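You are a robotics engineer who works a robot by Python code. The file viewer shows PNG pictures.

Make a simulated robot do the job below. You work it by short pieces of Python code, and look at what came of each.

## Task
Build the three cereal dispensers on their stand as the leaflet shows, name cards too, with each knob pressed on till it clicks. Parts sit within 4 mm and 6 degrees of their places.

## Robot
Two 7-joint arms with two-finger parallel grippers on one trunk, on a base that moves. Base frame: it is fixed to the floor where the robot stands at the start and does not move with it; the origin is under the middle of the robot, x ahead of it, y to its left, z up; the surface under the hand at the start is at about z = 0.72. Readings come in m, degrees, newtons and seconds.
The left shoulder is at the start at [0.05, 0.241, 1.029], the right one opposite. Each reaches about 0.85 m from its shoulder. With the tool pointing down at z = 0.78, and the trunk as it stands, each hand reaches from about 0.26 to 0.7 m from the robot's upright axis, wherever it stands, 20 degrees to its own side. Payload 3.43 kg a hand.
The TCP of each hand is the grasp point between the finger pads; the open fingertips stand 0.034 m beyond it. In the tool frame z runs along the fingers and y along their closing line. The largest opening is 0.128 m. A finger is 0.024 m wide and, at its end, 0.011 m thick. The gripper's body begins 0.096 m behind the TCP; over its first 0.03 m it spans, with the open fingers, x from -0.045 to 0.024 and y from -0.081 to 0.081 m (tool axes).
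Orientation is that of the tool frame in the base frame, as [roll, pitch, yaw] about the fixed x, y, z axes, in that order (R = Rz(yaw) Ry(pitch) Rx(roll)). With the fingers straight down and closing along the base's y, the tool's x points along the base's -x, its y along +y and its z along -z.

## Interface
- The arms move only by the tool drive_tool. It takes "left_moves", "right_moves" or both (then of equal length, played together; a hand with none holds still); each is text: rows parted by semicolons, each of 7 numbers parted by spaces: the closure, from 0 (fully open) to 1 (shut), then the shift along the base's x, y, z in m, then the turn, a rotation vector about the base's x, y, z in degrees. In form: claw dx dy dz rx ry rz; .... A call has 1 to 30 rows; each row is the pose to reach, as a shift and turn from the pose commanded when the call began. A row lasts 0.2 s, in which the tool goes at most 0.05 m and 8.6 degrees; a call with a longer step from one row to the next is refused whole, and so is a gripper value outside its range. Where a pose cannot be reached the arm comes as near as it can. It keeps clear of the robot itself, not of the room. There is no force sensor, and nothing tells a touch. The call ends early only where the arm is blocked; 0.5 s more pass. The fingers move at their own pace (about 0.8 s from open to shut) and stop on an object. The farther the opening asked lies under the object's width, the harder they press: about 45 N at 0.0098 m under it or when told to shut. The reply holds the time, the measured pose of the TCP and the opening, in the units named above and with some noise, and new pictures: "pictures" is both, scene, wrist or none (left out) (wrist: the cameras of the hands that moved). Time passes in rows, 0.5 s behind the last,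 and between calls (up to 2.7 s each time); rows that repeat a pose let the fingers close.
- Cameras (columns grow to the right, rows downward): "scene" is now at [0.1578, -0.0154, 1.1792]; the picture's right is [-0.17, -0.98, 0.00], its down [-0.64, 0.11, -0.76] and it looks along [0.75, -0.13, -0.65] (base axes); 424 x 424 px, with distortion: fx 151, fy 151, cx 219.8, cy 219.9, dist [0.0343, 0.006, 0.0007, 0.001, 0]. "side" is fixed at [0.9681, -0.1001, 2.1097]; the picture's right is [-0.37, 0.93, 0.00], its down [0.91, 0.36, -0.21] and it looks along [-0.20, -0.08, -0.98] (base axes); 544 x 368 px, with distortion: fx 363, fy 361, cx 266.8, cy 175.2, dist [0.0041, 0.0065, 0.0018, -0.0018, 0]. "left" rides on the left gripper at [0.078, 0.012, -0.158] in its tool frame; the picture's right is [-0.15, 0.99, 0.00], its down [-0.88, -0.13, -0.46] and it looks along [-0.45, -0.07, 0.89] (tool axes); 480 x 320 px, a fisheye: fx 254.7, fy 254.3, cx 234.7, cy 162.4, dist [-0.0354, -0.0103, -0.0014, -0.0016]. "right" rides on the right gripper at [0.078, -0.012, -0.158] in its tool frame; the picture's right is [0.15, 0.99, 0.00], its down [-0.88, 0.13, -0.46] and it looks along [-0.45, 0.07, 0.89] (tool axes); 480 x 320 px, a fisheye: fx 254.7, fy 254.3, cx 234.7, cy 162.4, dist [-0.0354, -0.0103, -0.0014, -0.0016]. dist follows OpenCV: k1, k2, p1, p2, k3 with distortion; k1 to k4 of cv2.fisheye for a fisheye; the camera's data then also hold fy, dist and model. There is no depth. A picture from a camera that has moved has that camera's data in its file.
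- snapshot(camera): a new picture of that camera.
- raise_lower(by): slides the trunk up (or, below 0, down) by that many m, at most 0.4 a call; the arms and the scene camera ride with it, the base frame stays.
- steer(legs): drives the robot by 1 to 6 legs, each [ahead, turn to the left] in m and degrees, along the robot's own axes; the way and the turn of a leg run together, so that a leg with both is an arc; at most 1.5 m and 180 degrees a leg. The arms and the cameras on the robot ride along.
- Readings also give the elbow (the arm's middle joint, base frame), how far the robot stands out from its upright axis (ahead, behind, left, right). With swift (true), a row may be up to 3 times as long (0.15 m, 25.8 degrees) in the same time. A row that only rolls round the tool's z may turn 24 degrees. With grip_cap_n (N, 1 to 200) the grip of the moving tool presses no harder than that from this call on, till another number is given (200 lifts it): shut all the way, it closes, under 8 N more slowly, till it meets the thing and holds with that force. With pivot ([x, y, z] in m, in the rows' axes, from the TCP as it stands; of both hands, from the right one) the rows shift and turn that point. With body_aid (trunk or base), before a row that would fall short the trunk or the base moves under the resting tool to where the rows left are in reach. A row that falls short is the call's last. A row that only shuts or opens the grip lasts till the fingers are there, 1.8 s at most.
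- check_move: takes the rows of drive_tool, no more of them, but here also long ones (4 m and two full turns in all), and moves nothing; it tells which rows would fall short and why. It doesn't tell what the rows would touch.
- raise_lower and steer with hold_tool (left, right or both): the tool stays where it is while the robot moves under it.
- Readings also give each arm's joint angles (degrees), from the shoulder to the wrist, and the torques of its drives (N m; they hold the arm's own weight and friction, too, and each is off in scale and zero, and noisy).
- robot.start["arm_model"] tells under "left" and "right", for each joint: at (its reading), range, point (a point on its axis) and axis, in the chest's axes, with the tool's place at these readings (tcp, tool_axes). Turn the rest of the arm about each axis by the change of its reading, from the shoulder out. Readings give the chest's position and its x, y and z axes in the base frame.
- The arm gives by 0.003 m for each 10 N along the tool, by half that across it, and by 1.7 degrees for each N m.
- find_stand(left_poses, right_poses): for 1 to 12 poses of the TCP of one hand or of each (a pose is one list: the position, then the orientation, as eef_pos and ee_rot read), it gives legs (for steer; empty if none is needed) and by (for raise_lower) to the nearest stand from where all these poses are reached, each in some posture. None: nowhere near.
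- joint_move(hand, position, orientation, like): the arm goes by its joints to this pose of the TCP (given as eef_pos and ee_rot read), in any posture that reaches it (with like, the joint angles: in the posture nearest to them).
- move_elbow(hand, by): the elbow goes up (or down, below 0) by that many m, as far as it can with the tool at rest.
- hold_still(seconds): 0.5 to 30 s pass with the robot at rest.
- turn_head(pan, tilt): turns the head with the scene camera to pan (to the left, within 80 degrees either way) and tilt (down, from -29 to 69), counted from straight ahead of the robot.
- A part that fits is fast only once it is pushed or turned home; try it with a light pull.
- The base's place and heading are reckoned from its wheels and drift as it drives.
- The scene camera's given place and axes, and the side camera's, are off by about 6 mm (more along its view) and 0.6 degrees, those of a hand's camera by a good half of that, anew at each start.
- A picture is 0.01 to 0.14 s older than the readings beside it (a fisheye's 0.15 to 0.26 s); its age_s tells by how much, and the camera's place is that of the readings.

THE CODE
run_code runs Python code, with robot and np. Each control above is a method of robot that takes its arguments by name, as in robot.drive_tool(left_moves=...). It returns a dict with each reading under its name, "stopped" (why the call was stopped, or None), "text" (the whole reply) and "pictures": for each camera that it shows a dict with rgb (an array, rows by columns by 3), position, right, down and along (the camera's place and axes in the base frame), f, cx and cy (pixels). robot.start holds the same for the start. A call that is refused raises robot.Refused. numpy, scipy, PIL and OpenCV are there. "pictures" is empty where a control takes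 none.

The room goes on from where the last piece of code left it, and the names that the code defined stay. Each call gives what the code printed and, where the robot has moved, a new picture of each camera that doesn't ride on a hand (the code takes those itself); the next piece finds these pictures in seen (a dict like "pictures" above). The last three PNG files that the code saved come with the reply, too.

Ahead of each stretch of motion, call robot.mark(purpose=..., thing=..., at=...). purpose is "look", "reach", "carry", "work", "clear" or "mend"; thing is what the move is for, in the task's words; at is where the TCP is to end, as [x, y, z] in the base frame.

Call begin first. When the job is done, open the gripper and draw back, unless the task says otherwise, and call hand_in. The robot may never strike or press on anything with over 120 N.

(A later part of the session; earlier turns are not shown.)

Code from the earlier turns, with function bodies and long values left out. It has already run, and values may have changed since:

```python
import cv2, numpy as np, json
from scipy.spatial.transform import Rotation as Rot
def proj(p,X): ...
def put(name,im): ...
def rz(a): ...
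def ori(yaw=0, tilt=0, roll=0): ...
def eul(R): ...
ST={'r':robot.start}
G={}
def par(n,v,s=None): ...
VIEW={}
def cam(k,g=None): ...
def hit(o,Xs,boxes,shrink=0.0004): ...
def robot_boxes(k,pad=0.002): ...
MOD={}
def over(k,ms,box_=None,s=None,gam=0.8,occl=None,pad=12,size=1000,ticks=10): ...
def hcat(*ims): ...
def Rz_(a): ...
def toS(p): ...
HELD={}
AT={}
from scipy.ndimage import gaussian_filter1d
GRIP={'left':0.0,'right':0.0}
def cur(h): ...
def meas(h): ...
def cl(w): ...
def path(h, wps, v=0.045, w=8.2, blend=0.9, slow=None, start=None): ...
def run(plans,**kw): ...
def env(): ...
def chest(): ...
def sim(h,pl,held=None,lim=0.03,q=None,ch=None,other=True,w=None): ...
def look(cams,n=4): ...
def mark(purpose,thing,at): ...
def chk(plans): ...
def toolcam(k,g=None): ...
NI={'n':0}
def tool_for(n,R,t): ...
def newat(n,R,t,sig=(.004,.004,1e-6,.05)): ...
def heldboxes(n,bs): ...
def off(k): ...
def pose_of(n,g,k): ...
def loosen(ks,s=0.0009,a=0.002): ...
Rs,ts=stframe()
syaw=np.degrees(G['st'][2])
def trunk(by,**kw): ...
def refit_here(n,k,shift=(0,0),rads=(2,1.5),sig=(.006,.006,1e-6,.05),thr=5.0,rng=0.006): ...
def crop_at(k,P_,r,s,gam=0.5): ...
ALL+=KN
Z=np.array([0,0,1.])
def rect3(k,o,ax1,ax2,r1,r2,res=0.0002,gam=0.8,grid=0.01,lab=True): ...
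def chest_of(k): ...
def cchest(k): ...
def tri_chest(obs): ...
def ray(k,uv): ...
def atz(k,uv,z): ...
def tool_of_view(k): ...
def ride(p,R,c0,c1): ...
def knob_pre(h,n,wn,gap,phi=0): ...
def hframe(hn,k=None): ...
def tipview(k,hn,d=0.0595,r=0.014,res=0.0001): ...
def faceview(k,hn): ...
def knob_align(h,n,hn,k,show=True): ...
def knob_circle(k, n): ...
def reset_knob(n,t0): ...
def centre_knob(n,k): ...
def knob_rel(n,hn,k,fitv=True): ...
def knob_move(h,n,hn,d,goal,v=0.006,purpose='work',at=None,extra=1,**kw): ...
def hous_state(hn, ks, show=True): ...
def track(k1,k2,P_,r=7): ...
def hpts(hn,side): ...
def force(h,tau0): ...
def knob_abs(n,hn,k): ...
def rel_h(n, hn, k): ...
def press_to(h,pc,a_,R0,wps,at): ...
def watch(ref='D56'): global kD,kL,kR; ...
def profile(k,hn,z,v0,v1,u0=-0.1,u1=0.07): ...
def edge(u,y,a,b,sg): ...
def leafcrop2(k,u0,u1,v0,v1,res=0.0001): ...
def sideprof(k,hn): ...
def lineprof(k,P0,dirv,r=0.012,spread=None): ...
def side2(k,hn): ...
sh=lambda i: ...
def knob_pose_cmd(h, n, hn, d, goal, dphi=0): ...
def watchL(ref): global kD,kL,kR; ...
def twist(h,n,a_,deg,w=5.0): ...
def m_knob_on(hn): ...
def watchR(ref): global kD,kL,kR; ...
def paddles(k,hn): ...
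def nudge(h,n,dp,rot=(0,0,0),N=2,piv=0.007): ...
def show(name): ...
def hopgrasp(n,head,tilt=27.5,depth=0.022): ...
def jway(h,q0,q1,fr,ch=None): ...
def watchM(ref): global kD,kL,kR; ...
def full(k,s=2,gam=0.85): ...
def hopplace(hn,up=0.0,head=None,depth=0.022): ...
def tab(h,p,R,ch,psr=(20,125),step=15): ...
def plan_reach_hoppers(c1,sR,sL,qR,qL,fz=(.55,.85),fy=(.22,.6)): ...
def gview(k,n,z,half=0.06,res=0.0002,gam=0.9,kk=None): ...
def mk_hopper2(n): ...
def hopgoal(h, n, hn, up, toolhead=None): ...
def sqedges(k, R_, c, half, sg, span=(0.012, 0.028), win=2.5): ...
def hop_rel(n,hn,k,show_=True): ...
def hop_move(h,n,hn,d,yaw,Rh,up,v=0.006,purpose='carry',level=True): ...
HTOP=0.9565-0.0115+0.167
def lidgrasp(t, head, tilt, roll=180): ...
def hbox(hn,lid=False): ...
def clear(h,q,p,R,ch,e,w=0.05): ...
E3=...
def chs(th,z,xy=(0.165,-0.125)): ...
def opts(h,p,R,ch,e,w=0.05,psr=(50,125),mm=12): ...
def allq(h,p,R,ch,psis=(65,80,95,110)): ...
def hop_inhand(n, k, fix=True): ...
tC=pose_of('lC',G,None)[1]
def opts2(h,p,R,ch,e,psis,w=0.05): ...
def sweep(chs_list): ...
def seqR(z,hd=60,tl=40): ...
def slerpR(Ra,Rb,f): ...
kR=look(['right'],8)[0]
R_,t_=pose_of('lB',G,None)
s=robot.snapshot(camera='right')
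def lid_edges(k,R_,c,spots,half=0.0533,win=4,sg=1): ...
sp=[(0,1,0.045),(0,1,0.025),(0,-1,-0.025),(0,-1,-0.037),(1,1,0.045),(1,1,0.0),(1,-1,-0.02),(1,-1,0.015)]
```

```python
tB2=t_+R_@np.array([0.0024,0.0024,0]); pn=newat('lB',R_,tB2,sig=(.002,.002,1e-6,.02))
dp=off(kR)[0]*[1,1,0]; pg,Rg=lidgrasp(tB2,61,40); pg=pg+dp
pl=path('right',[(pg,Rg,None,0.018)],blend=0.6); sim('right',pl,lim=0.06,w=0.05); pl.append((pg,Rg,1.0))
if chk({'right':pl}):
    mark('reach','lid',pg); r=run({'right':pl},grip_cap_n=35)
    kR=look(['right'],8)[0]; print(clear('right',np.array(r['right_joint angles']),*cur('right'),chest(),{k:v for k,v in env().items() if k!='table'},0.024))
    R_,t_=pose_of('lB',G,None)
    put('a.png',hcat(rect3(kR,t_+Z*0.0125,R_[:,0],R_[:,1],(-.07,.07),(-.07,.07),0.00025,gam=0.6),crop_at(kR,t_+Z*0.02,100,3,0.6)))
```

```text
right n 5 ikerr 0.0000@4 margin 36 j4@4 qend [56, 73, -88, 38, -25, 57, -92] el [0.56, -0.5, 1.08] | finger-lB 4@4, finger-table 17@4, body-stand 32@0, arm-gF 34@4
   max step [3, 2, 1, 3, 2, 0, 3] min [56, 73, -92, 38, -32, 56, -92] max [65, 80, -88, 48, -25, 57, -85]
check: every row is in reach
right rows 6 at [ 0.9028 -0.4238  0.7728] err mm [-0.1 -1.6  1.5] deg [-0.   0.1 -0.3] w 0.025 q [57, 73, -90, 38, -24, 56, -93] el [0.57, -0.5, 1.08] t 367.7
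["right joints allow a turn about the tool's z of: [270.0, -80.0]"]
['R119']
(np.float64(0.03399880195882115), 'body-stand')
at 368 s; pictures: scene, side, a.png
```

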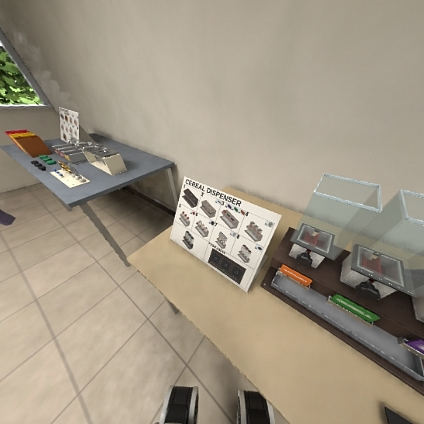

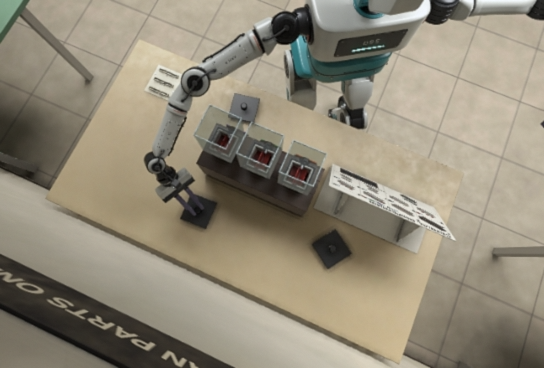

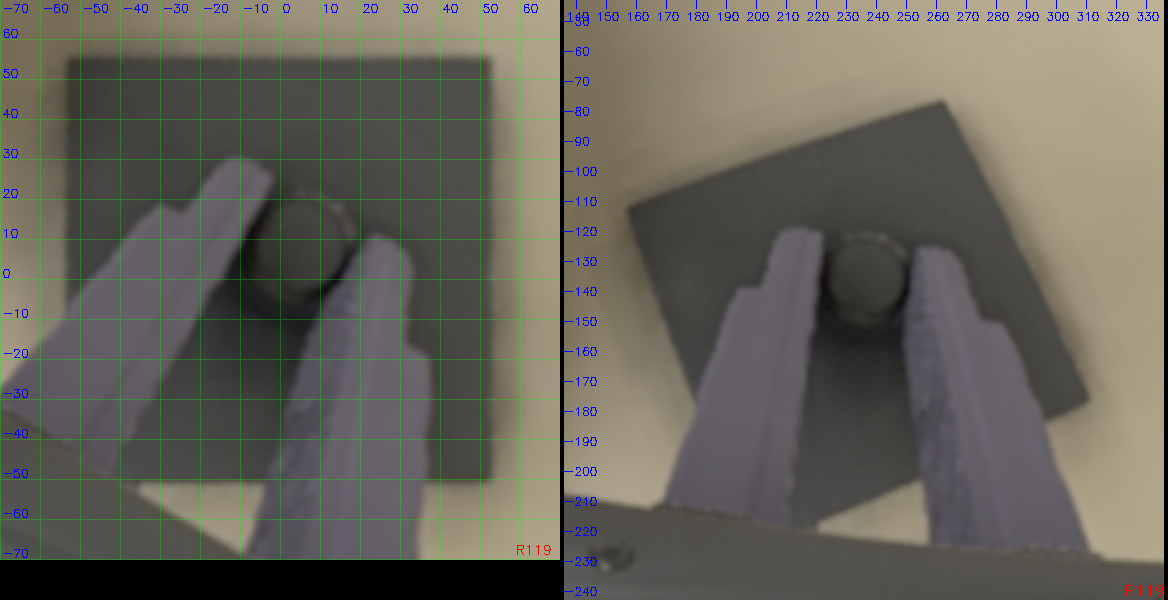

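```python
sp=[(0,1,0.045),(0,1,0.0),(0,1,-0.04),(0,-1,0.045),(0,-1,0.0),(1,1,0.045),(1,1,0.0),(1,1,-0.045),(1,-1,-0.025),(1,-1,-0.012),(1,-1,0.045)]
x,res=lid_edges(kR,R_,t_+Z*0.0125,sp); print(x.round(2),np.degrees(x[2]).round(2),res)
def attach_cam(n,h,k,R,t):
    p,Rt=toolcam(k); NI['n']+=1; pn='in%d_%s'%(NI['n'],n); par(pn,np.zeros(6),1e-6*np.ones(6)); HELD[n]=(h,pn,Rt.T@R,Rt.T@(t-p)); VIEW[k]['held']=dict(HELD)
    print(n,'in hand',HELD[n][3].round(4),'axis in tool',HELD[n][2][:,2].round(4),'knob mid in tool',(HELD[n][3]+HELD[n][2][:,2]*0.027).round(4))
attach_cam('lB','right',kR,R_@Rz_(x[2]),t_+R_@np.r_[x[:2]/1000,0]); SP={'lB':sp}
def lidgoal(n,g,up,toolhead):
    R_,t_=pose_of(g,G,None); yw=np.degrees(np.arctan2(R_[1,0],R_[0,0])); best_=None
    for j in range(4):
        p,R=tool_for(n,rz(yw+90*j),np.array([t_[0],t_[1],HTOP+up])); hd=np.degrees(np.arctan2(R[1,0],R[0,0])); e=abs((hd-toolhead+180)%360-180)
        if best_ is None or e<best_[0]: best_=(e,p,R,rz(yw+90*j))
    return best_[1:]
LDB=[(np.array([0,0,0.00625]),np.array([0.0535,0.0535,0.00625]))]
pp,Rp,_=lidgoal('lB','gF',0.012,58); print(pp,eul(Rp)); p0,R0=cur('right')
sh=-Rs[:,0]*0.012-Rs[:,1]*0.012
plR=path('right',[(p0+Z*0.03,R0,None,0.02),(np.array([0.875,-0.46,0.98]),R0,None),(np.array([0.81,-0.47,1.17]),R0,None),(pp+sh+[0.04,-0.025,0.018],Rp,None,0.035),(pp+sh,Rp,None,0.02)]); plR.append(plR[-1])
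sim('right',plR,held=heldboxes('lB',LDB),w=0.025,lim=0.06); chk({'right':plR})
```

```text
[-0.43  2.33  0.    0.15] 0.01 [ 0.2 -0.4  0.3  0.1 -0.1  0.  -0.1  0.  -0.  -0.1  0.1]
lB in hand [-0.018  -0.0002  0.0519] axis in tool [ 0.6437  0.0014 -0.7653] knob mid in tool [-0.0006 -0.0002  0.0312]
[ 0.6717 -0.3879  1.1753] [179.9, -40.07, 57.32]
right n 20 ikerr 0.0000@11 margin 8 j6@11 qend [90, 117, -47, 107, -56, 94, -23] el [0.37, -0.61, 1.16] | held-table 3@0, held-gF 12@18, finger-table 21@0, finger-gF 33@18, body-stand 33@2, arm-gF 34@0, held-gM 41@18, body-gF 57@7
   max step [5, 5, 7, 9, 6, 8, 6] min [57, 73, -90, 38, -75, 56, -93] max [96, 117, -47, 107, -24, 107, -22]
check: every row is in reach
at 368 s; pictures: scene, side
```

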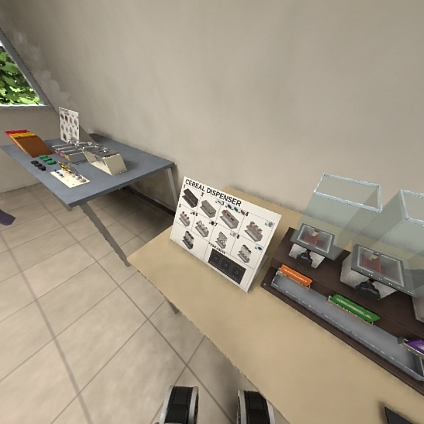

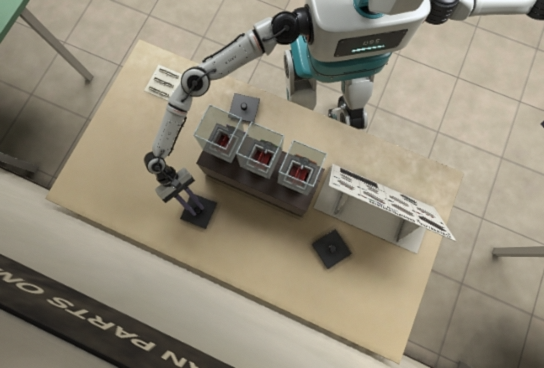

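```python
def rim_meas(k,g,sides=((0,1),(0,-1),(1,1),(1,-1)),ts=(-0.04,-0.025,-0.01,0.01,0.025,0.04),r=0.008,minc=12,size=True,verbose=False,occ=True):
    R_,t_=pose_of(g,G,None); c=t_+Z*0.167; A=[];b=[];W=[]; q=cam(k); bx=list(robot_boxes(k))+[x for n in('lA','lB','lC') for x in MOD[n](G,k)[1]]
    for ax,s in sides:
        for t in ts:
            P0=c+R_[:,ax]*s*0.0521+R_[:,1-ax]*t; uv=proj(q,P0[None])[0]; H,Wd=q['rgb'].shape[:2]
            if not(5<uv[0]<Wd-5 and 5<uv[1]<H-5): continue
            if occ and hit(q['position'],np.array([P0,P0+R_[:,ax]*0.004,P0-R_[:,ax]*0.004]),bx).any(): continue
            u,cc=lineprof(k,P0,R_[:,ax]*s,r,R_[:,1-ax]*0.005); y=gaussian_filter1d(cc[:,2]-0.35*cc[:,0],3); j=np.argmax(y[15:-15])+15
            lo=y[:j].min(); hi=y[j:].min(); con=y[j]-max(lo,hi)
            if con<minc: continue
            a=j
            while a>0 and y[a]>(y[j]+lo)/2: a-=1
            e=j
            while e<len(y)-1 and y[e]>(y[j]+hi)/2: e+=1
            A.append([s*(ax==0),s*(ax==1),(-s*t if ax==0 else s*t)*1000*np.pi/180,1]); b.append((u[a]+u[e])/2); W.append(min(con,40)/40)
    if len(b)<3: return None
    A=np.array(A,float); b=np.array(b); W=np.array(W); w=W.copy(); P=np.diag([1/20,1/20,1/5,1/3 if size else 100])*0.3
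    for it in range(5):
        x=np.linalg.lstsq(np.vstack([A*w[:,None],P]),np.r_[b*w,np.zeros(4)],rcond=None)[0]; res=b-A@x; w=W/np.sqrt(1+(res/0.4)**2)
    if verbose: print([(int(a[0]),int(a[1]),round(v,1)) for a,v in zip(A,b)])
    return x.round(2),len(b),round(float(np.median(np.abs(res))),2)
for g in('gF','gM','gL'):
    R_,t_=pose_of(g,G,None); print(g,toS(t_).round(4),round(np.degrees(np.arctan2(R_[1,0],R_[0,0]))-syaw,2))
    for k in('D110','D115','D116','R113','R115','R116','S110','S116','L106','L109'):
        if g=='gF' and k in('D110','S110','L106','L109','R113'): continue
        if g=='gL' and k in('L106',): continue
        print('  ',k,rim_meas(k,g))
```

```text
gF [ 0.076  -0.1352  0.945 ] -0.64
   D115 (array([-3.05, -0.04, -0.31, -0.88]), 11, 0.1)
   D116 (array([-1.48, -0.16, -0.53, -0.75]), 15, 0.08)
   R115 (array([-2.01, -1.44,  0.13, -0.3 ]), 12, 0.09)
   R116 (array([-2.02, -5.07,  0.1 , -0.66]), 12, 0.04)
   S116 None
gM [ 0.0759 -0.0007  0.945 ] 0.06
   D110 (array([-1.64,  0.27, -0.18, -1.22]), 19, 0.13)
   D115 (array([-1.83,  0.1 , -0.27, -1.  ]), 18, 0.15)
   D116 (array([-1.8 ,  0.11, -0.27, -1.02]), 18, 0.14)
   R113 (array([-0.88,  2.44,  0.05, -0.52]), 12, 0.09)
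   R115 (array([-1.12, -0.21,  0.1 , -0.55]), 10, 0.09)
   R116 None
   S110 (array([ 0.  ,  0.67,  0.23, -0.5 ]), 10, 0.21)
   S116 (array([-0.44, -0.38,  0.08, -0.17]), 9, 0.11)
   L106 (array([-1.66,  0.52, -0.06, -0.26]), 19, 0.16)
   L109 (array([-3.01,  0.55,  0.11, -0.05]), 17, 0.12)
gL [0.0765 0.134  0.945 ] 0.23
   D110 (array([-2.47, -0.34,  0.15, -0.51]), 17, 0.13)
   D115 (array([-2.44, -0.34,  0.15, -0.53]), 19, 0.14)
   D116 (array([-2.45, -0.35,  0.11, -0.53]), 21, 0.15)
   R113 None
   R115 None
   R116 None
   S110 (array([-1.78,  0.45,  0.48, -0.52]), 12, 0.06)
   S116 (array([-2.37, -0.6 ,  0.59, -0.65]), 17, 0.18)
   L109 (array([-2.84,  2.63,  0.29,  0.27]), 12, 0.03)
at 368 s; pictures: none, as the robot has not moved
```

```python
G['gd2'][:2]=[0.053,0.050]; G['gld'][0]=0.053
for g in('gF','gM','gL'):
    x=rim_meas('D116',g)[0]; R_,t_=pose_of(g,G,None); newat(g,R_@rz(x[2]*0.7),t_+R_@np.r_[x[:2]/1000,0],sig=(.001,.001,.001,.01))
    for k in('D116','R116','R115','S116'): VIEW[k]['at'][g]=AT[g]
pp,Rp,_=lidgoal('lB','gF',0.010,58); p0,R0=cur('right'); UP=0.078; c=(chest()[0]+Z*UP,chest()[1]); q=np.array(ST['r']['right_joint angles'])
def carryB(p0):
    pl=path('right',[(np.array([0.865,-0.47,1.01]),R0,None),(np.array([0.795,-0.485,1.18]),R0,None),(pp+[0.04,-0.04,0.02],Rp,None,0.035),(pp,Rp,None,0.02)],start=(p0,R0)); return pl+[pl[-1]]
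sim('right',carryB(p0+Z*UP),held=heldboxes('lB',LDB),w=0.025,lim=0.06,q=q,ch=c,other=False)
sweep([(chest()[0]+Z*UP*f,chest()[1]) for f in(0.3,0.6,1)])
```

```text
right n 18 ikerr 0.0000@8 margin 20 j2@16 qend [83, 127, -61, 116, -54, 75, -32] el [0.32, -0.61, 1.25] | held-gF 10@16, held-gM 29@16, finger-gF 38@16, arm-gF 44@0, body-stand 49@0
   max step [4, 6, 6, 10, 6, 6, 5] min [57, 73, -90, 38, -59, 56, -93] max [83, 127, -57, 116, -24, 88, -32]
{'left': (np.float64(0.332), 'finger/held-table', array([0.229, 0.596, 1.107])), 'right': (np.float64(0.022), 'finger/held-table', array([ 0.903, -0.422,  0.849]))}
at 368 s; pictures: none, as the robot has not moved
```

```python
mark('carry','lid',pp); trunk(UP)
plR=carryB(cur('right')[0]); sim('right',plR,held=heldboxes('lB',LDB),w=0.025,lim=0.06)
if chk({'right':plR}):
    r=run({'right':plR})
    ks=look(['right','side'],8); kR,kD=ks; loosen([kR])
    Rl,tl=pose_of('lB',G,kR)
    put('a.png',full(kR,2.5,0.7)); put('b.png',hcat(rect3(kR,tl+Rl[:,2]*0.0125,Rl[:,0],Rl[:,1],(-.07,.07),(-.07,.07),0.00025,gam=0.6),crop_at(kD,tl,45,6,0.8)))
    print(lid_edges(kR,Rl,tl+Rl[:,2]*0.0125,SP['lB']))
    for g in('gM','gL'): print(g,rim_meas(kR,g,verbose=True),rim_meas(kD,g))
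```

```text
left [0.2256, 0.5962, 1.107] [-179.9, -11.8, 45.1] w 0.0525 q [99.1, 83.0, -78.4, 83.4, -94.2, 99.0, 12.8] el [-0.0361, 0.3953, 1.2354]
right [0.9039, -0.4196, 0.8498] [-179.9, -39.9, 60.9] w 0.025 q [58.9, 72.9, -93.3, 38.2, -22.0, 56.2, -93.1] el [0.5668, -0.4978, 1.1607]
base [0.1648, -0.1224, 31.7] chest [0.1608, -0.1228, 1.2203] t 369.2 head [2.0, 41.9]
right n 18 ikerr 0.0000@8 margin 21 j2@17 qend [85, 126, -62, 115, -55, 76, -31] el [0.32, -0.61, 1.24] | held-gF 10@16, held-gM 29@16, finger-gF 38@16, arm-gF 44@0, body-stand 49@0
   max step [5, 6, 6, 9, 7, 6, 5] min [59, 73, -93, 38, -61, 56, -93] max [85, 126, -59, 115, -22, 89, -31]
check: every row is in reach
right rows 18 at [ 0.6699 -0.389   1.1741] err mm [-0.2 -1.   0.8] deg [ 0.  -0.2 -0.1] w 0.0249 q [89, 125, -62, 115, -57, 79, -30] el [0.33, -0.61, 1.23] t 372.9
["right joints allow a turn about the tool's z of: [230.0, -150.0]"]
['R120', 'D120']
(array([ 0.8158,  0.1538, -0.0028, -0.2205]), array([-0.6, -0.4, -0.2, -0.7, -0.5,  0.3,  0.6,  0.3,  0.6,  0.4,  0.1]))
[(1, 0, np.float64(-3.3)), (1, 0, np.float64(-3.1)), (1, 0, np.float64(-3.5)), (1, 0, np.float64(-3.5)), (1, 0, np.float64(-3.5)), (1, 0, np.float64(-3.6)), (-1, 0, np.float64(1.5)), (-1, 0, np.float64(1.4)), (-1, 0, np.float64(1.5)), (-1, 0, np.float64(1.6)), (-1, 0, np.float64(1.3)), (-1, 0, np.float64(3.3)), (0, 1, np.float64(-0.6)), (0, 1, np.float64(-1.1)), (0, 1, np.float64(-0.6)), (0, 1, np.float64(-0.6)), (0, 1, np.float64(-0.5)), (0, -1, np.float64(-1.1)), (0, -1, np.float64(-1.3)), (0, -1, np.float64(-1.4)), (0, -1, np.float64(-1.9)), (0, -1, np.float64(-1.5)), (0, -1, np.float64(-1.5))]
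gM (array([-2.47,  0.37,  0.2 , -0.98]), 23, 0.06) (array([-0.25, -0.01, -0.04, -0.97]), 18, 0.17)
[(-1, 0, np.float64(3.2)), (0, -1, np.float64(-1.5)), (0, -1, np.float64(0.3))]
gL (array([-1.09, -0.77, -3.03,  0.04]), 3, 0.02) (array([-0.23, -0.03,  0.12, -0.48]), 23, 0.24)
at 373 s; pictures: scene, side, a.png, b.png
```

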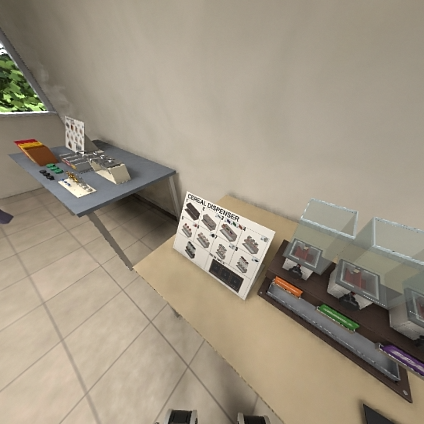

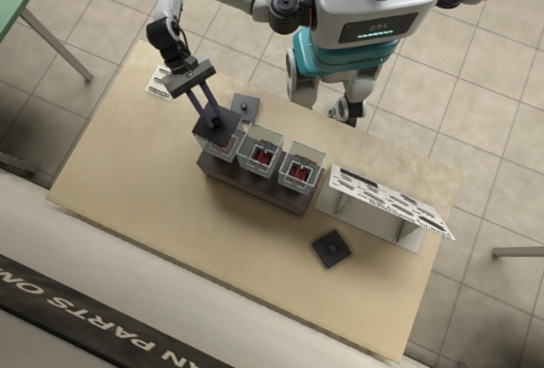

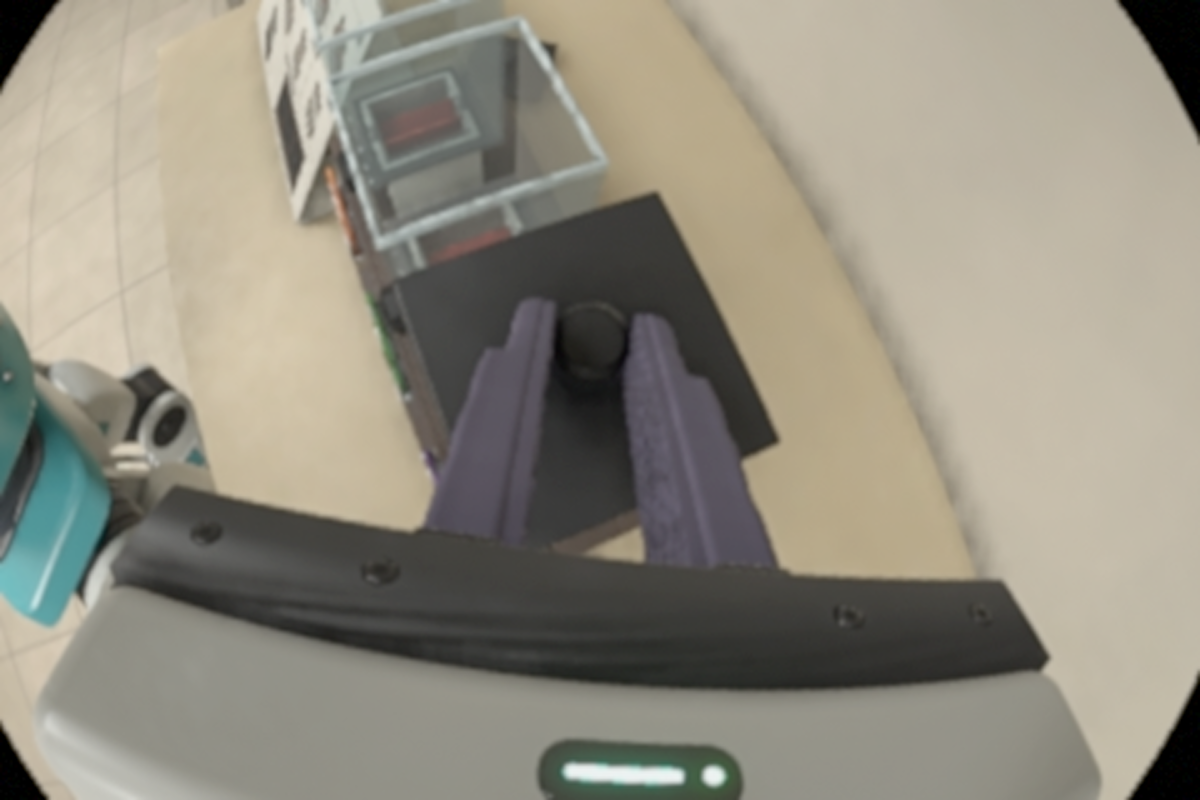

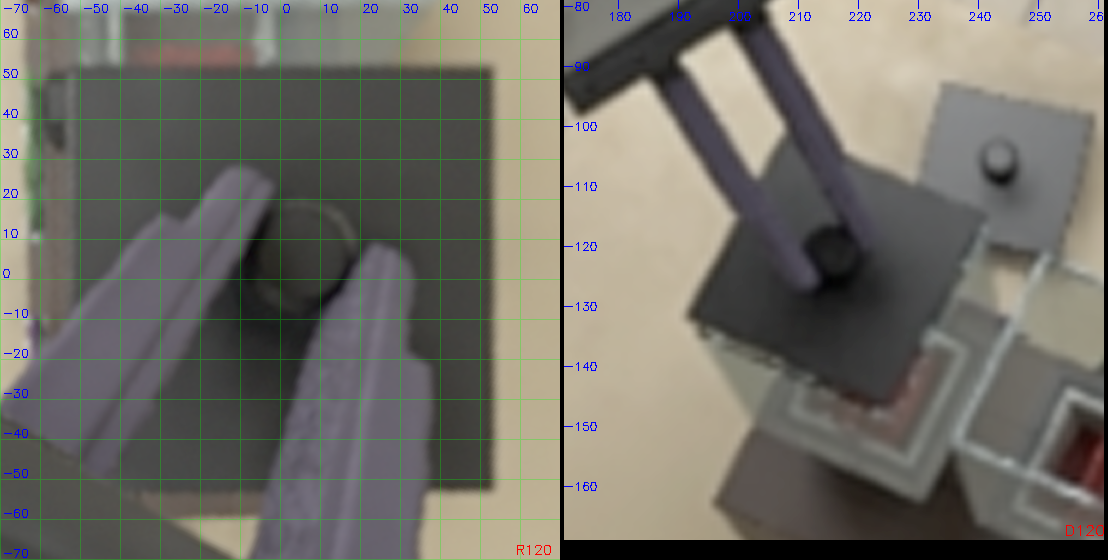

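```python
def lid_rel(n,g,k,nb,half=51.6):
    Rg_,tg=pose_of(g,G,None); Rl,tl=pose_of(n,G,k); C=cam(k)['position']; Rn,tn=pose_of(nb,G,None)
    x,cnt,res=rim_meas(k,nb); cn=tn+Z*0.167; cm=cn+Rn@np.r_[x[:2]/1000,0]; s=half/(52.1+x[3]); out=[]
    for ss in(1,s):
        cm2=C+(cm-C)*ss; tgt=cm2+rz(x[2])@(tg-tn); d=Rg_.T@(tl-tgt); out.append(d)
    yaw=(np.degrees(np.arctan2((Rg_.T@Rl)[1,0],(Rg_.T@Rl)[0,0]))-x[2]+45)%90-45
    print(k,'lid foot rel rim: plain',(out[0]*1000).round(1),'scaled',(out[1]*1000).round(1),'yaw',round(yaw,2),'axis',(Rg_.T@Rl[:,2]).round(4),(x,cnt,res)); return out,yaw,Rl
def lid_side(n,g,k,spots):
    Rg_,tg=pose_of(g,G,None); Rl,tl=pose_of(n,G,k); c=np.r_[tg[:2],tl[2]+0.0115]
    x,res=lid_edges(k,Rg_,c,spots,win=5); print(k,'lid centre rel hopper',x.round(2),'yaw',np.degrees(x[2]).round(2),res,'foot height',round((tl[2]-HTOP)*1000,1)); return c
out,yaw,Rl=lid_rel('lB','gF',kR,'gM')
c=lid_side('lB','gF',kD,[(0,-1,0.0),(0,-1,0.015),(0,-1,-0.042),(1,-1,0.04),(1,-1,0.025),(1,-1,-0.035),(1,1,-0.025),(1,1,-0.015),(0,1,-0.04),(0,1,-0.025)])
Rg_=pose_of('gF',G,None)[0]
put('a.png',hcat(rect3(kD,c,Rg_[:,0],Rg_[:,1],(-.07,.08),(-.07,.08),0.00025,gam=0.7),rect3(kD,np.r_[c[:2],HTOP],Rg_[:,0],Rg_[:,1],(-.07,.08),(-.07,.08),0.00025,gam=0.7)))
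```

```text
R120 lid foot rel rim: plain [ 0.8 -1.3 11. ] scaled [ 0.5 -3.  13.2] yaw -0.2 axis [-0.0028  0.      1.    ] (array([-2.47,  0.37,  0.2 , -0.98]), 23, 0.06)
D120 lid centre rel hopper [0.56 0.94 0.   0.88] yaw 0.18 [ 0.2 -0.5 -0.7  0.3  0.   0.6 -0.2  1.2  0.3 -1.3] foot height 11.0
at 373 s; pictures: a.png
```

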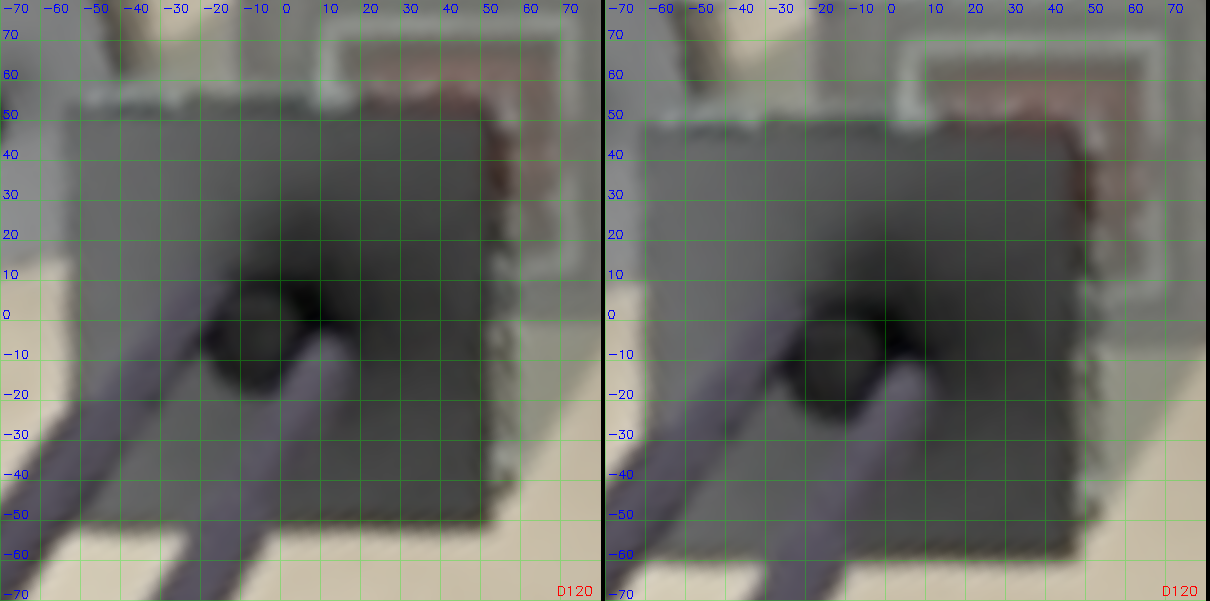

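```python
def lid_down(h,du,dv,dz,v=0.005,yaw=0,n=None):
    p0,R0=cur(h); R1=rz(yaw)@R0; ti=HELD[n][3] if n else np.zeros(3); p1=p0+R0@ti+Rs@np.array([du,dv,dz])-R1@ti
    pl=path(h,[(np.r_[p1[:2],p0[2]+dz*0.4],R1,None,v),(p1,R1,None,v*0.8)],blend=0.5); pl.append(pl[-1]); mark('carry','lid',p1)
    tau0=np.array(ST['r'][h+'_joint torques']); pb=meas(h)[0]; r=run({h:pl}); print('moved',(Rs.T@(meas(h)[0]-pb)*1000).round(1),'F',force(h,tau0))
lid_down('right',-0.0002,0.0006,-0.015)
kRp=kR; ks=look(['right','side'],8); kR,kD=ks
out,yaw,Rl=lid_rel('lB','gF',kR,'gM')
SPD=[(0,-1,0.0),(0,-1,0.015),(0,-1,-0.042),(1,-1,0.04),(1,-1,0.025),(1,-1,-0.035),(1,1,-0.025),(1,1,-0.015),(0,1,-0.04),(0,1,-0.025)]
c=lid_side('lB','gF',kD,SPD); Rl,tl=pose_of('lB',G,kR); print(lid_edges(kR,Rl,tl+Rl[:,2]*0.0125,SP['lB']))
put('a.png',hcat(rect3(kD,c,Rg_[:,0],Rg_[:,1],(-.07,.08),(-.07,.08),0.00025,gam=0.7),rect3(kR,tl+Rl[:,2]*0.0125,Rl[:,0],Rl[:,1],(-.07,.07),(-.07,.08),0.00025,gam=0.6)))
```

```text
right rows 6 at [ 0.6705 -0.3868  1.1603] err mm [0.6 0.5 2. ] deg [-0.  -0.3 -0.1] w 0.0249 q [92, 126, -67, 117, -59, 78, -30] el [0.33, -0.61, 1.22] t 374.2
["right joints allow a turn about the tool's z of: [240.0, -150.0]"]
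moved [  0.5   2.2 -13.8] F [ 2.1  2.3 -1.4]
['R121', 'D121']
R121 lid foot rel rim: plain [-1.2 -0.6 -2.8] scaled [-1.5 -2.4 -0.7] yaw -0.56 axis [-0.0026 -0.001   1.    ] (array([-0.62, -0.17,  0.54, -0.99]), 22, 0.24)
D121 lid centre rel hopper [0.89 0.77 0.   0.23] yaw 0.12 [-0.   0.  -0.2  0.1 -0.   0.1 -0.1  0.2  0.1 -0.3] foot height -2.8
(array([ 0.8629,  0.1713, -0.0034, -0.2866]), array([-0.6, -0.4, -0.1, -0.7, -0.5,  0.4,  0.4,  0.4,  0.4,  0.5,  0.2]))
at 374 s; pictures: scene, side, a.png
```

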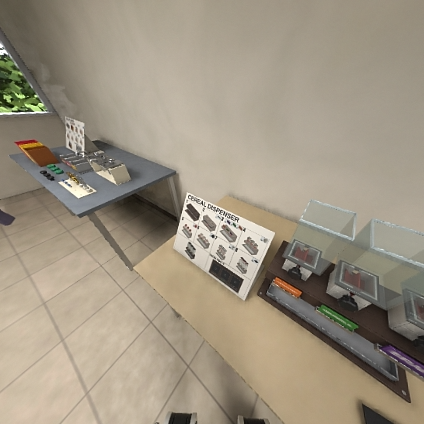

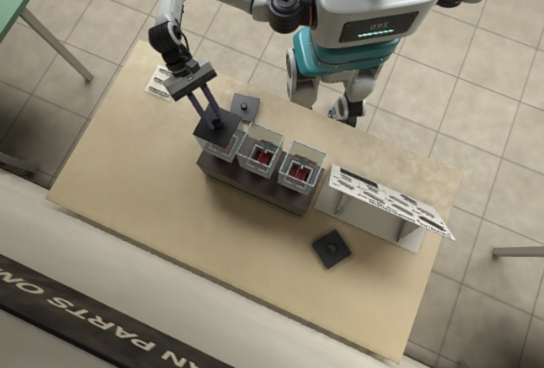

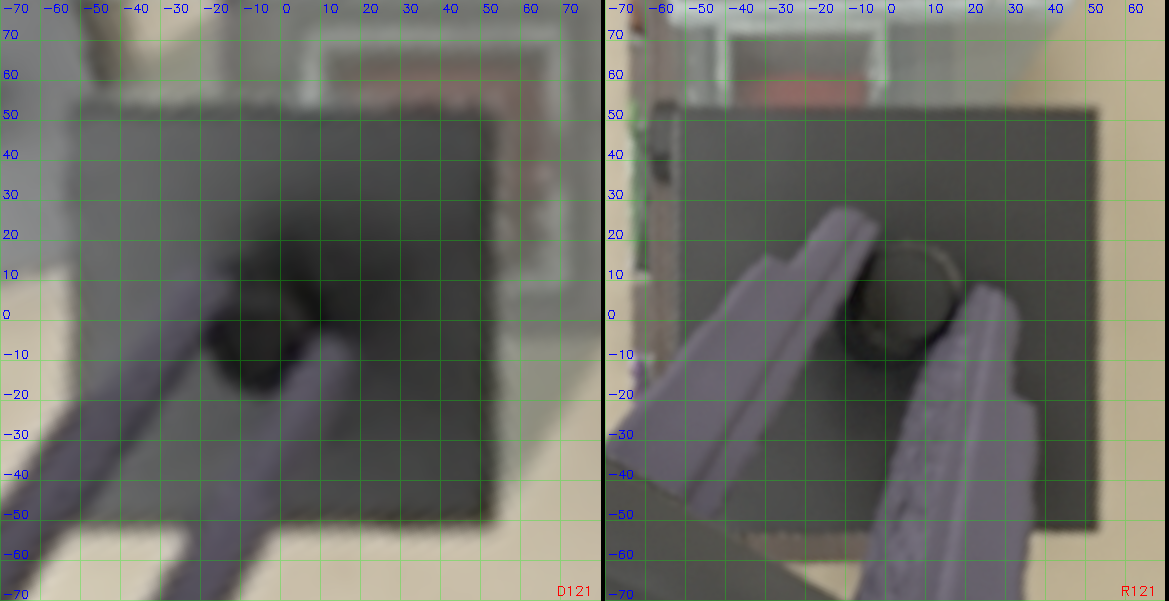

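```python
lid_down('right',0,0,-0.0058,v=0.003)
ks=look(['right','side'],8); kR,kD=ks
out,yaw,Rl=lid_rel('lB','gF',kR,'gM')
c=lid_side('lB','gF',kD,SPD); Rl,tl=pose_of('lB',G,kR); print(lid_edges(kR,Rl,tl+Rl[:,2]*0.0125,SP['lB']))
put('a.png',hcat(rect3(kD,c,Rg_[:,0],Rg_[:,1],(-.07,.08),(-.07,.08),0.00025,gam=0.7),rect3(kR,tl+Rl[:,2]*0.0125,Rl[:,0],Rl[:,1],(-.07,.07),(-.07,.08),0.00025,gam=0.6)))
```

```text
right rows 5 at [ 0.6713 -0.3877  1.1566] err mm [ 1.4 -0.4  4.1] deg [ 0.4 -0.2  0.1] w 0.0249 q [92, 126, -68, 117, -59, 77, -31] el [0.33, -0.61, 1.22] t 375.3
["right joints allow a turn about the tool's z of: [240.0, -150.0]"]
moved [ 0.8 -0.9 -3.7] F [-3.  -0.8 -4.4]
['R122', 'D122']
R122 lid foot rel rim: plain [-0.7 -0.9 -6.7] scaled [-0.9 -1.9 -5.6] yaw -0.55 axis [-0.0043 -0.0086  1.    ] (array([ 0.32, -0.29,  0.52, -0.77]), 20, 0.14)
D122 lid centre rel hopper [0.66 0.58 0.01 0.1 ] yaw 0.57 [ 0.1  0.4 -0.6  0.5 -0.2 -0.2  0.4 -0.2 -0.1  0. ] foot height -6.7
(array([ 0.6264, -0.0827, -0.0005, -0.2556]), array([-0.7, -0.4,  0. , -1. , -0. ,  0.4,  0.3,  0.3,  0.5,  0.4,  0.2]))
at 375 s; pictures: scene, side, a.png
```

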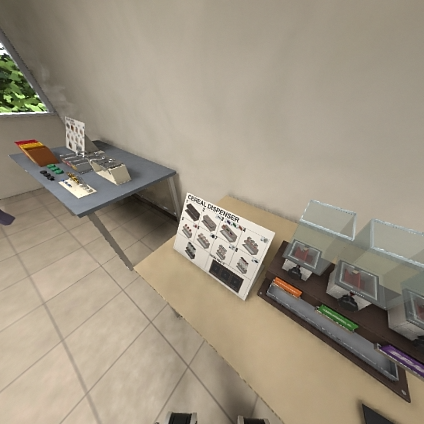

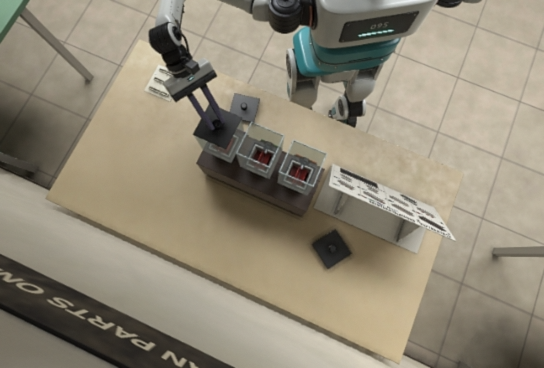

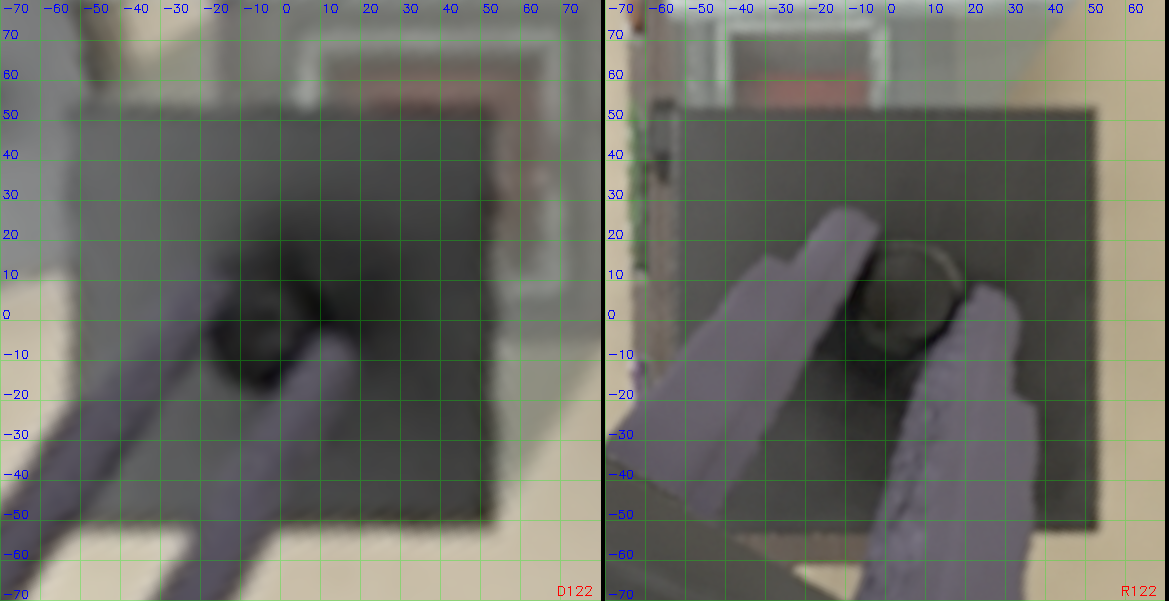

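```python
Rg_,tg=pose_of('gF',G,None); newat('lB',Rg_,np.r_[tg[:2],HTOP-0.0065],sig=(.001,.001,.001,.01))
ch=chest(); tA=pose_of('lA',G,None)[1]; e=env(); e.pop('lA'); tM=pose_of('gM',G,None)[1]
for hd in(40,60,80,100,120):
    for tl in(20,40):
        print(hd,tl,'pick',opts2('right',*lidgrasp(tA,hd,tl),ch,e,(70,90,110,130)))
for hd in(29,49,69,89,109):
    for tl in(20,40):
        print(hd,tl,'place',opts2('right',*lidgrasp(np.r_[tM[:2],HTOP+0.01],hd,tl),ch,e,(70,90,110,130)))
```

```text
40 20 pick 70:[-57, -8, 48, 132, -129, 71, -52] 108bkB
40 40 pick 70:[-51, -20, 62, 119, -103, 71, -85] 91btable | 90:[-65, -10, 48, 119, -94, 54, -82] 91btable
60 20 pick 70:[-57, -1, 49, 128, -122, 77, -69] 92bstand
60 40 pick 70:[-52, -6, 60, 113, -98, 79, -94] 91btable | 90:[-66, 3, 48, 113, -87, 63, -93] 91btable
80 20 pick 70:[-56, 7, 49, 125, -118, 82, -84] 72bstand | 130:[86, 133, -144, 125, -103, 31, -62] 72bstand
80 40 pick 70:[-52, 6, 56, 107, -96, 87, -104] 91btable | 90:[-64, 16, 46, 107, -84, 71, -104] 91btable
100 20 pick 70:[-55, 14, 46, 122, -116, 87, -98] 59bstand | 110:[100, 140, -142, 122, -102, 54, -86] 59bstand | 130:[84, 126, -141, 122, -95, 36, -82] 59bstand
100 40 pick 70:[-50, 18, 51, 102, -96, 94, -113] 62bstand | 90:[-62, 28, 43, 102, -84, 79, -113] 62bstand | 110:[106, 140, -143, 102, -70, 63, -117] 62bstand
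120 20 pick 70:[-53, 21, 43, 120, -116, 92, -111] 39bstand | 90:[115, 146, -142, 120, -108, 76, -104] 39bstand | 110:[101, 133, -143, 120, -100, 58, -100] 39bstand | 130:[82, 119, -138, 120, -92, 41, -97] 39bstand
120 40 pick 70:[-46, 27, 44, 99, -98, 101, -122] 34bstand | 90:[122, 142, -143, 99, -85, 85, -122] 34bstand
29 20 place 70:[98, 82, -60, 123, -82, 106, 44] 119blB | 90:[4, 106, 24, 123, -74, 89, 40] 119blB | 110:[15, 122, 5, 123, -63, 72, 34] 119blB | 130:[15, 140, -5, 123, -50, 58, 23] 119blB
29 40 place 70:[116, 98, -78, 140, -91, 88, 44] 97blB | 90:[56, 111, -27, 140, -85, 69, 44] 97blB | 110:[41, 128, -21, 140, -77, 50, 40] 97blB | 130:[31, 146, -22, 140, -64, 32, 31] 97blB
49 20 place 70:[104, 85, -68, 119, -77, 102, 20] 117blB | 90:[15, 106, 12, 119, -68, 85, 14] 117blB | 110:[18, 123, -2, 119, -56, 70, 6] 117blB | 130:[15, 140, -11, 119, -40, 57, -7] 117blB
49 40 place 70:[105, 105, -71, 132, -78, 78, 13] 88blB | 90:[63, 116, -40, 132, -69, 60, 7] 88blB | 110:[43, 131, -32, 132, -54, 44, -4] 88blB | 130:[31, 146, -32, 132, -28, 32, -27] 88blB
69 20 place 70:[108, 86, -73, 114, -72, 101, -4] 111blB | 90:[14, 106, 10, 114, -61, 85, -11] 111blB | 110:[16, 123, -4, 114, -49, 71, -21] 111blB | 130:[13, 139, -12, 114, -32, 60, -35] 111blB
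69 40 place 70:[106, 104, -75, 121, -65, 79, -16] 73blB | 90:[60, 114, -42, 121, -53, 64, -25] 73blB | 110:[39, 127, -34, 121, -35, 52, -40] 73blB | 130:[25, 142, -35, 121, -11, 44, -62] 73blB
89 20 place 70:[105, 84, -73, 107, -67, 103, -26] 112blB | 90:[4, 106, 17, 107, -56, 88, -34] 112blB | 110:[10, 121, 0, 107, -43, 76, -45] 112blB | 130:[7, 137, -11, 107, -27, 66, -59] 112blB
89 40 place 70:[113, 98, -85, 108, -56, 87, -39] 73blB | 90:[47, 108, -33, 108, -43, 75, -50] 73blB | 110:[28, 122, -27, 108, -27, 65, -64] 73blB | 130:[16, 136, -30, 108, -7, 60, -82] 73blB
109 20 place 70:[102, 80, -71, 100, -65, 107, -47] 111blB | 90:[-12, 106, 32, 100, -53, 94, -55] 111blB | 110:[0, 120, 7, 100, -41, 83, -66] 111blB | 130:[0, 136, -6, 100, -25, 74, -79] 111blB
109 40 place 70:[48, 87, -22, 95, -52, 99, -59] 73blB | 90:[13, 102, -1, 95, -39, 88, -69] 73blB | 110:[9, 117, -11, 95, -24, 80, -82] 73blB | 130:[2, 131, -19, 95, -8, 76, -97] 73blB
at 375 s; pictures: none, as the robot has not moved
```

```python
XY=(0.1635,-0.1245); tL=pose_of('gL',G,None)[1]
for th in(-28,-33):
    c=chs(th,1.22,XY); print('=====',th)
    for hd in(-10,10,30,50):
        for tl in(27.5,40):
            print(hd,tl,'pick ',opts2('right',*lidgrasp(tA,hd,tl),c,e,(70,90,110)))
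            print(hd,tl,'place',opts2('right',*lidgrasp(np.r_[tM[:2],HTOP+0.01],hd-11,tl),c,e,(70,90,110)))
    for hd,tl in((-20,0),(-20,5)):
        print('L pick',hd,tl,opts2('left',*lidgrasp(tC,hd,tl),c,E3,(100,115,130)))
        for dd in(-55.6,34.4): print('L place',hd+dd,tl,opts2('left',*lidgrasp(np.r_[tL[:2],HTOP+0.01],hd+dd,tl),c,e,(100,115,130)))
```

```text
===== -28
-10 27.5 pick  70:[39, 42, -84, 119, -162, 70, 65] 114btable | 90:[62, 40, -110, 119, -159, 64, 83] 114btable | 110:[80, 31, -131, 119, -158, 58, 102] 114btable
-10 27.5 place 70:[95, -17, -62, 66, -124, 106, 65] 129bgM | 90:[105, -13, -77, 66, -107, 96, 70] 129bgM | 110:[116, -12, -91, 66, -90, 85, 71] 129bgM
-10 40 pick  
-10 40 place 70:[90, -14, -65, 81, -137, 107, 71] 114bgM | 90:[102, -10, -78, 81, -120, 96, 79] 114bgM | 110:[115, -9, -91, 81, -105, 84, 84] 114bgM
10 27.5 pick  70:[33, 47, -73, 117, -151, 60, 35] 114btable | 90:[57, 47, -102, 117, -151, 51, 53] 114btable | 110:[78, 40, -128, 117, -156, 44, 74] 114btable
10 27.5 place 70:[94, -9, -63, 72, -117, 99, 48] 132blB | 90:[105, -5, -78, 72, -101, 88, 52] 132blB | 110:[117, -4, -93, 72, -85, 76, 52] 132blB
10 40 pick  
10 40 place 70:[89, -4, -64, 89, -128, 95, 55] 121bgM | 90:[102, 1, -78, 89, -114, 83, 63] 121bgM | 110:[116, 2, -93, 89, -100, 70, 67] 121bgM
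30 27.5 pick  70:[30, 48, -65, 113, -134, 56, 1] 114btable | 90:[55, 51, -96, 113, -133, 43, 16] 114btable | 110:[78, 45, -124, 113, -138, 31, 36] 114btable
30 27.5 place 70:[94, -4, -63, 73, -108, 92, 27] 116blB | 90:[105, 0, -79, 73, -92, 81, 29] 116blB | 110:[117, 0, -95, 73, -75, 69, 27] 116blB
30 40 pick  70:[14, 51, -53, 112, -131, 40, -11] 91btable | 90:[41, 57, -86, 112, -138, 28, 10] 91btable | 110:[69, 53, -121, 112, -162, 19, 48] 91btable
30 40 place 70:[89, 4, -64, 90, -115, 83, 34] 107blB | 90:[102, 9, -80, 90, -102, 70, 39] 107blB | 110:[116, 9, -96, 90, -89, 55, 41] 107blB
50 27.5 pick  70:[32, 46, -62, 105, -116, 58, -31] 114btable | 90:[55, 50, -92, 105, -110, 44, -23] 114btable | 110:[78, 45, -121, 105, -104, 28, -15] 114btable
50 27.5 place 70:[95, -2, -64, 68, -97, 89, 2] 109blB | 90:[105, 2, -80, 68, -81, 77, 2] 109blB | 110:[116, 2, -97, 68, -63, 67, -2] 109blB
50 40 pick  70:[21, 49, -52, 102, -103, 49, -49] 91btable | 90:[44, 55, -83, 102, -94, 33, -46] 91btable | 110:[69, 52, -116, 102, -79, 17, -48] 91btable
50 40 place 70:[90, 8, -65, 84, -98, 76, 7] 91blB | 90:[102, 12, -82, 84, -84, 62, 7] 91blB | 110:[116, 12, -100, 84, -67, 49, 3] 91blB
L pick -20 0 100:[63, 51, -86, 43, -89, 67, -2] 26aleaf | 115:[72, 51, -106, 43, -75, 61, -2] 36aleaf | 130:[79, 48, -126, 43, -59, 56, -5] 45aleaf
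L place -75.6 0 100:[127, 47, -107, 92, -65, 100, -4] 156bgL | 115:[140, 42, -127, 92, -55, 90, -10] 156bgL | 130:[150, 35, -144, 92, -45, 82, -17] 156bgL
L place 14.399999999999999 0 100:[127, 47, -107, 92, -65, 100, 86] 156bgL | 115:[140, 42, -127, 92, -55, 90, 80] 156bgL | 130:[150, 35, -144, 92, -45, 82, 73] 156bgL
L pick -20 5 100:[60, 57, -83, 53, -92, 61, 4] 20aleaf | 115:[72, 56, -107, 53, -78, 54, 3] 31aleaf | 130:[83, 53, -129, 53, -63, 48, 0] 40aleaf
L place -75.6 5 100:[130, 51, -110, 96, -64, 95, -5] 152bgL | 115:[144, 45, -131, 96, -54, 85, -11] 152bgL | 130:[-26, 143, 33, 96, -43, 76, -18] 152bgL
L place 14.399999999999999 5 100:[127, 48, -106, 97, -69, 99, 89] 152bgL | 115:[141, 43, -126, 97, -60, 89, 84] 152bgL | 130:[151, 35, -143, 97, -49, 80, 78] 152bgL
===== -33
-10 27.5 pick  70:[43, 37, -87, 115, -159, 69, 63] 114btable | 90:[64, 34, -110, 115, -156, 63, 80] 114btable | 110:[80, 26, -130, 115, -155, 55, 98] 114btable
-10 27.5 place 90:[106, -20, -76, 59, -107, 94, 65] 129bgM | 110:[116, -18, -90, 59, -90, 84, 67] 129bgM
-10 40 pick  
-10 40 place 70:[91, -19, -65, 76, -137, 104, 68] 114bgM | 90:[103, -16, -77, 76, -120, 94, 76] 114bgM | 110:[115, -14, -90, 76, -104, 82, 81] 114bgM
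10 27.5 pick  70:[39, 42, -79, 114, -148, 59, 32] 114btable | 90:[61, 41, -105, 114, -148, 50, 50] 114btable | 110:[80, 34, -128, 114, -152, 41, 71] 114btable
10 27.5 place 70:[95, -16, -62, 66, -117, 97, 44] 132blB | 90:[105, -12, -77, 66, -100, 86, 47] 132blB | 110:[116, -11, -92, 66, -84, 75, 48] 132blB
10 40 pick  70:[27, 47, -74, 116, -163, 44, 36] 91btable
10 40 place 70:[89, -9, -65, 85, -127, 93, 52] 121bgM | 90:[102, -5, -78, 85, -113, 81, 59] 121bgM | 110:[115, -4, -92, 85, -100, 68, 63] 121bgM
30 27.5 pick  70:[37, 43, -72, 109, -131, 55, -1] 114btable | 90:[59, 44, -99, 109, -129, 43, 13] 114btable | 110:[79, 38, -124, 109, -132, 30, 31] 114btable
30 27.5 place 70:[95, -11, -63, 67, -108, 91, 23] 116blB | 90:[105, -7, -78, 67, -91, 80, 24] 116blB | 110:[116, -6, -94, 67, -74, 69, 23] 116blB
30 40 pick  70:[25, 48, -63, 109, -128, 40, -12] 91btable | 90:[49, 51, -93, 109, -133, 27, 7] 91btable | 110:[72, 46, -123, 109, -155, 17, 43] 91btable
30 40 place 70:[89, -2, -64, 85, -114, 81, 31] 107blB | 90:[102, 3, -80, 85, -101, 68, 35] 107blB | 110:[115, 3, -95, 85, -87, 54, 36] 107blB
50 27.5 pick  70:[39, 41, -69, 101, -114, 58, -33] 114btable | 90:[60, 43, -96, 101, -106, 44, -26] 114btable | 110:[79, 38, -121, 101, -98, 28, -20] 114btable
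50 27.5 place 70:[96, -9, -63, 61, -97, 88, -2] 109blB | 90:[105, -6, -80, 61, -80, 77, -3] 109blB | 110:[115, -6, -96, 61, -61, 68, -6] 109blB
50 40 pick  70:[30, 45, -61, 98, -101, 49, -51] 91btable | 90:[51, 49, -89, 98, -90, 34, -48] 91btable | 110:[72, 45, -118, 98, -72, 19, -54] 91btable
50 40 place 70:[90, 2, -65, 78, -97, 75, 3] 91blB | 90:[102, 5, -81, 78, -82, 62, 3] 91blB | 110:[114, 5, -98, 78, -64, 50, -2] 91blB
L pick -20 0 100:[56, 61, -78, 50, -91, 66, 1] 28aleaf | 115:[69, 61, -103, 50, -77, 60, 0] 41aleaf | 130:[80, 58, -126, 50, -62, 54, -2] 50aleaf
L place -75.6 0 100:[134, 54, -114, 97, -64, 99, -3] 156bgL | 115:[148, 48, -136, 97, -55, 90, -8] 156bgL | 130:[-23, 141, 28, 97, -44, 81, -16] 156bgL
L place 14.399999999999999 0 100:[134, 54, -114, 97, -64, 99, 87] 156bgL | 115:[148, 48, -136, 97, -55, 90, 82] 156bgL | 130:[-23, 141, 28, 97, -44, 81, 74] 156bgL
L pick -20 5 100:[51, 65, -74, 59, -94, 61, 5] 21aleaf | 115:[69, 66, -103, 59, -81, 53, 5] 34aleaf | 130:[84, 62, -130, 59, -66, 46, 2] 43aleaf
L place -75.6 5 100:[139, 57, -119, 100, -63, 94, -4] 152bgL | 115:[-26, 130, 39, 100, -53, 84, -10] 152bgL | 130:[-18, 140, 24, 100, -42, 76, -18] 152bgL
L place 14.399999999999999 5 100:[134, 54, -113, 101, -68, 99, 91] 152bgL | 115:[150, 48, -134, 101, -59, 89, 86] 152bgL | 130:[-21, 141, 29, 101, -49, 79, 79] 152bgL
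at 375 s; pictures: none, as the robot has not moved
```

```python
ch=chest(); p0,R0=cur('right'); g0=GRIP['right']; wo=cl(0.048); GRIP['right']=wo
pH=np.array([0.60,-0.485,1.175]); RH=ori(48,35,180); dd=R0[:,2]
plR=[(p0,R0,wo)]+path('right',[(p0-dd*0.03+Z*0.012,R0,None,0.02),(p0-dd*0.035+Z*0.015+np.array([-0.02,-0.04,0]),R0,None,0.03),(pH,RH,cl(0.052),0.04)],blend=0.6); GRIP['right']=g0
q=sim('right',plR,lim=0.05)
pl=[(*ride(pH,RH,chs(t,1.22,XY),ch),cl(0.052)) for t in np.linspace(31.7,-29,16)]
q=sim('right',pl,q=q,lim=0.0,other=False)
c=chs(-29,1.22,XY); pg,Rg=lidgrasp(tA,45,35)
pl=path('right',[(np.array([0.50,-0.46,1.0]),Rg,None),(pg+Z*0.05,Rg,None)],start=(pH,RH)); q=sim('right',pl,q=q,ch=c,lim=0.06,other=False,w=0.052)
sweep([chs(t,1.22,XY) for t in np.linspace(30,-32,16)])
```

```text
right n 8 ikerr 0.0000@7 margin 7 j2@7 qend [92, 140, -61, 114, -57, 91, -35] el [0.25, -0.6, 1.22] | finger-lB 1@0, finger-gF 17@0
   max step [1, 5, 3, 2, 2, 3, 3] min [91, 126, -68, 111, -59, 76, -36] max [92, 140, -61, 117, -54, 91, -31]
right n 16 ikerr 0.0000@0 margin 26 j2@3 qend [91, 34, -63, 77, -76, 87, -31] el [0.64, -0.3, 1.23] | 
   max step [3, 8, 2, 5, 3, 2, 3] min [79, 34, -63, 77, -77, 82, -35] max [92, 140, -50, 115, -57, 91, -21]
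right n 12 ikerr 0.0000@11 margin 29 j4@7 qend [50, 56, -82, 113, -108, 42, -22] el [0.09, -0.64, 1.1] | finger-lA 33@11, finger-lB 46@1, finger-gF 48@1
   max step [5, 5, 3, 8, 5, 5, 2] min [50, 34, -82, 77, -108, 42, -31] max [91, 58, -63, 115, -76, 87, -22]
{'left': (np.float64(0.083), 'finger/held-leaf', array([0.832, 0.137, 1.107])), 'right': (np.float64(-0.0), 'finger/held-lB', array([ 0.147, -0.695,  1.152]))}
at 375 s; pictures: none, as the robot has not moved
```

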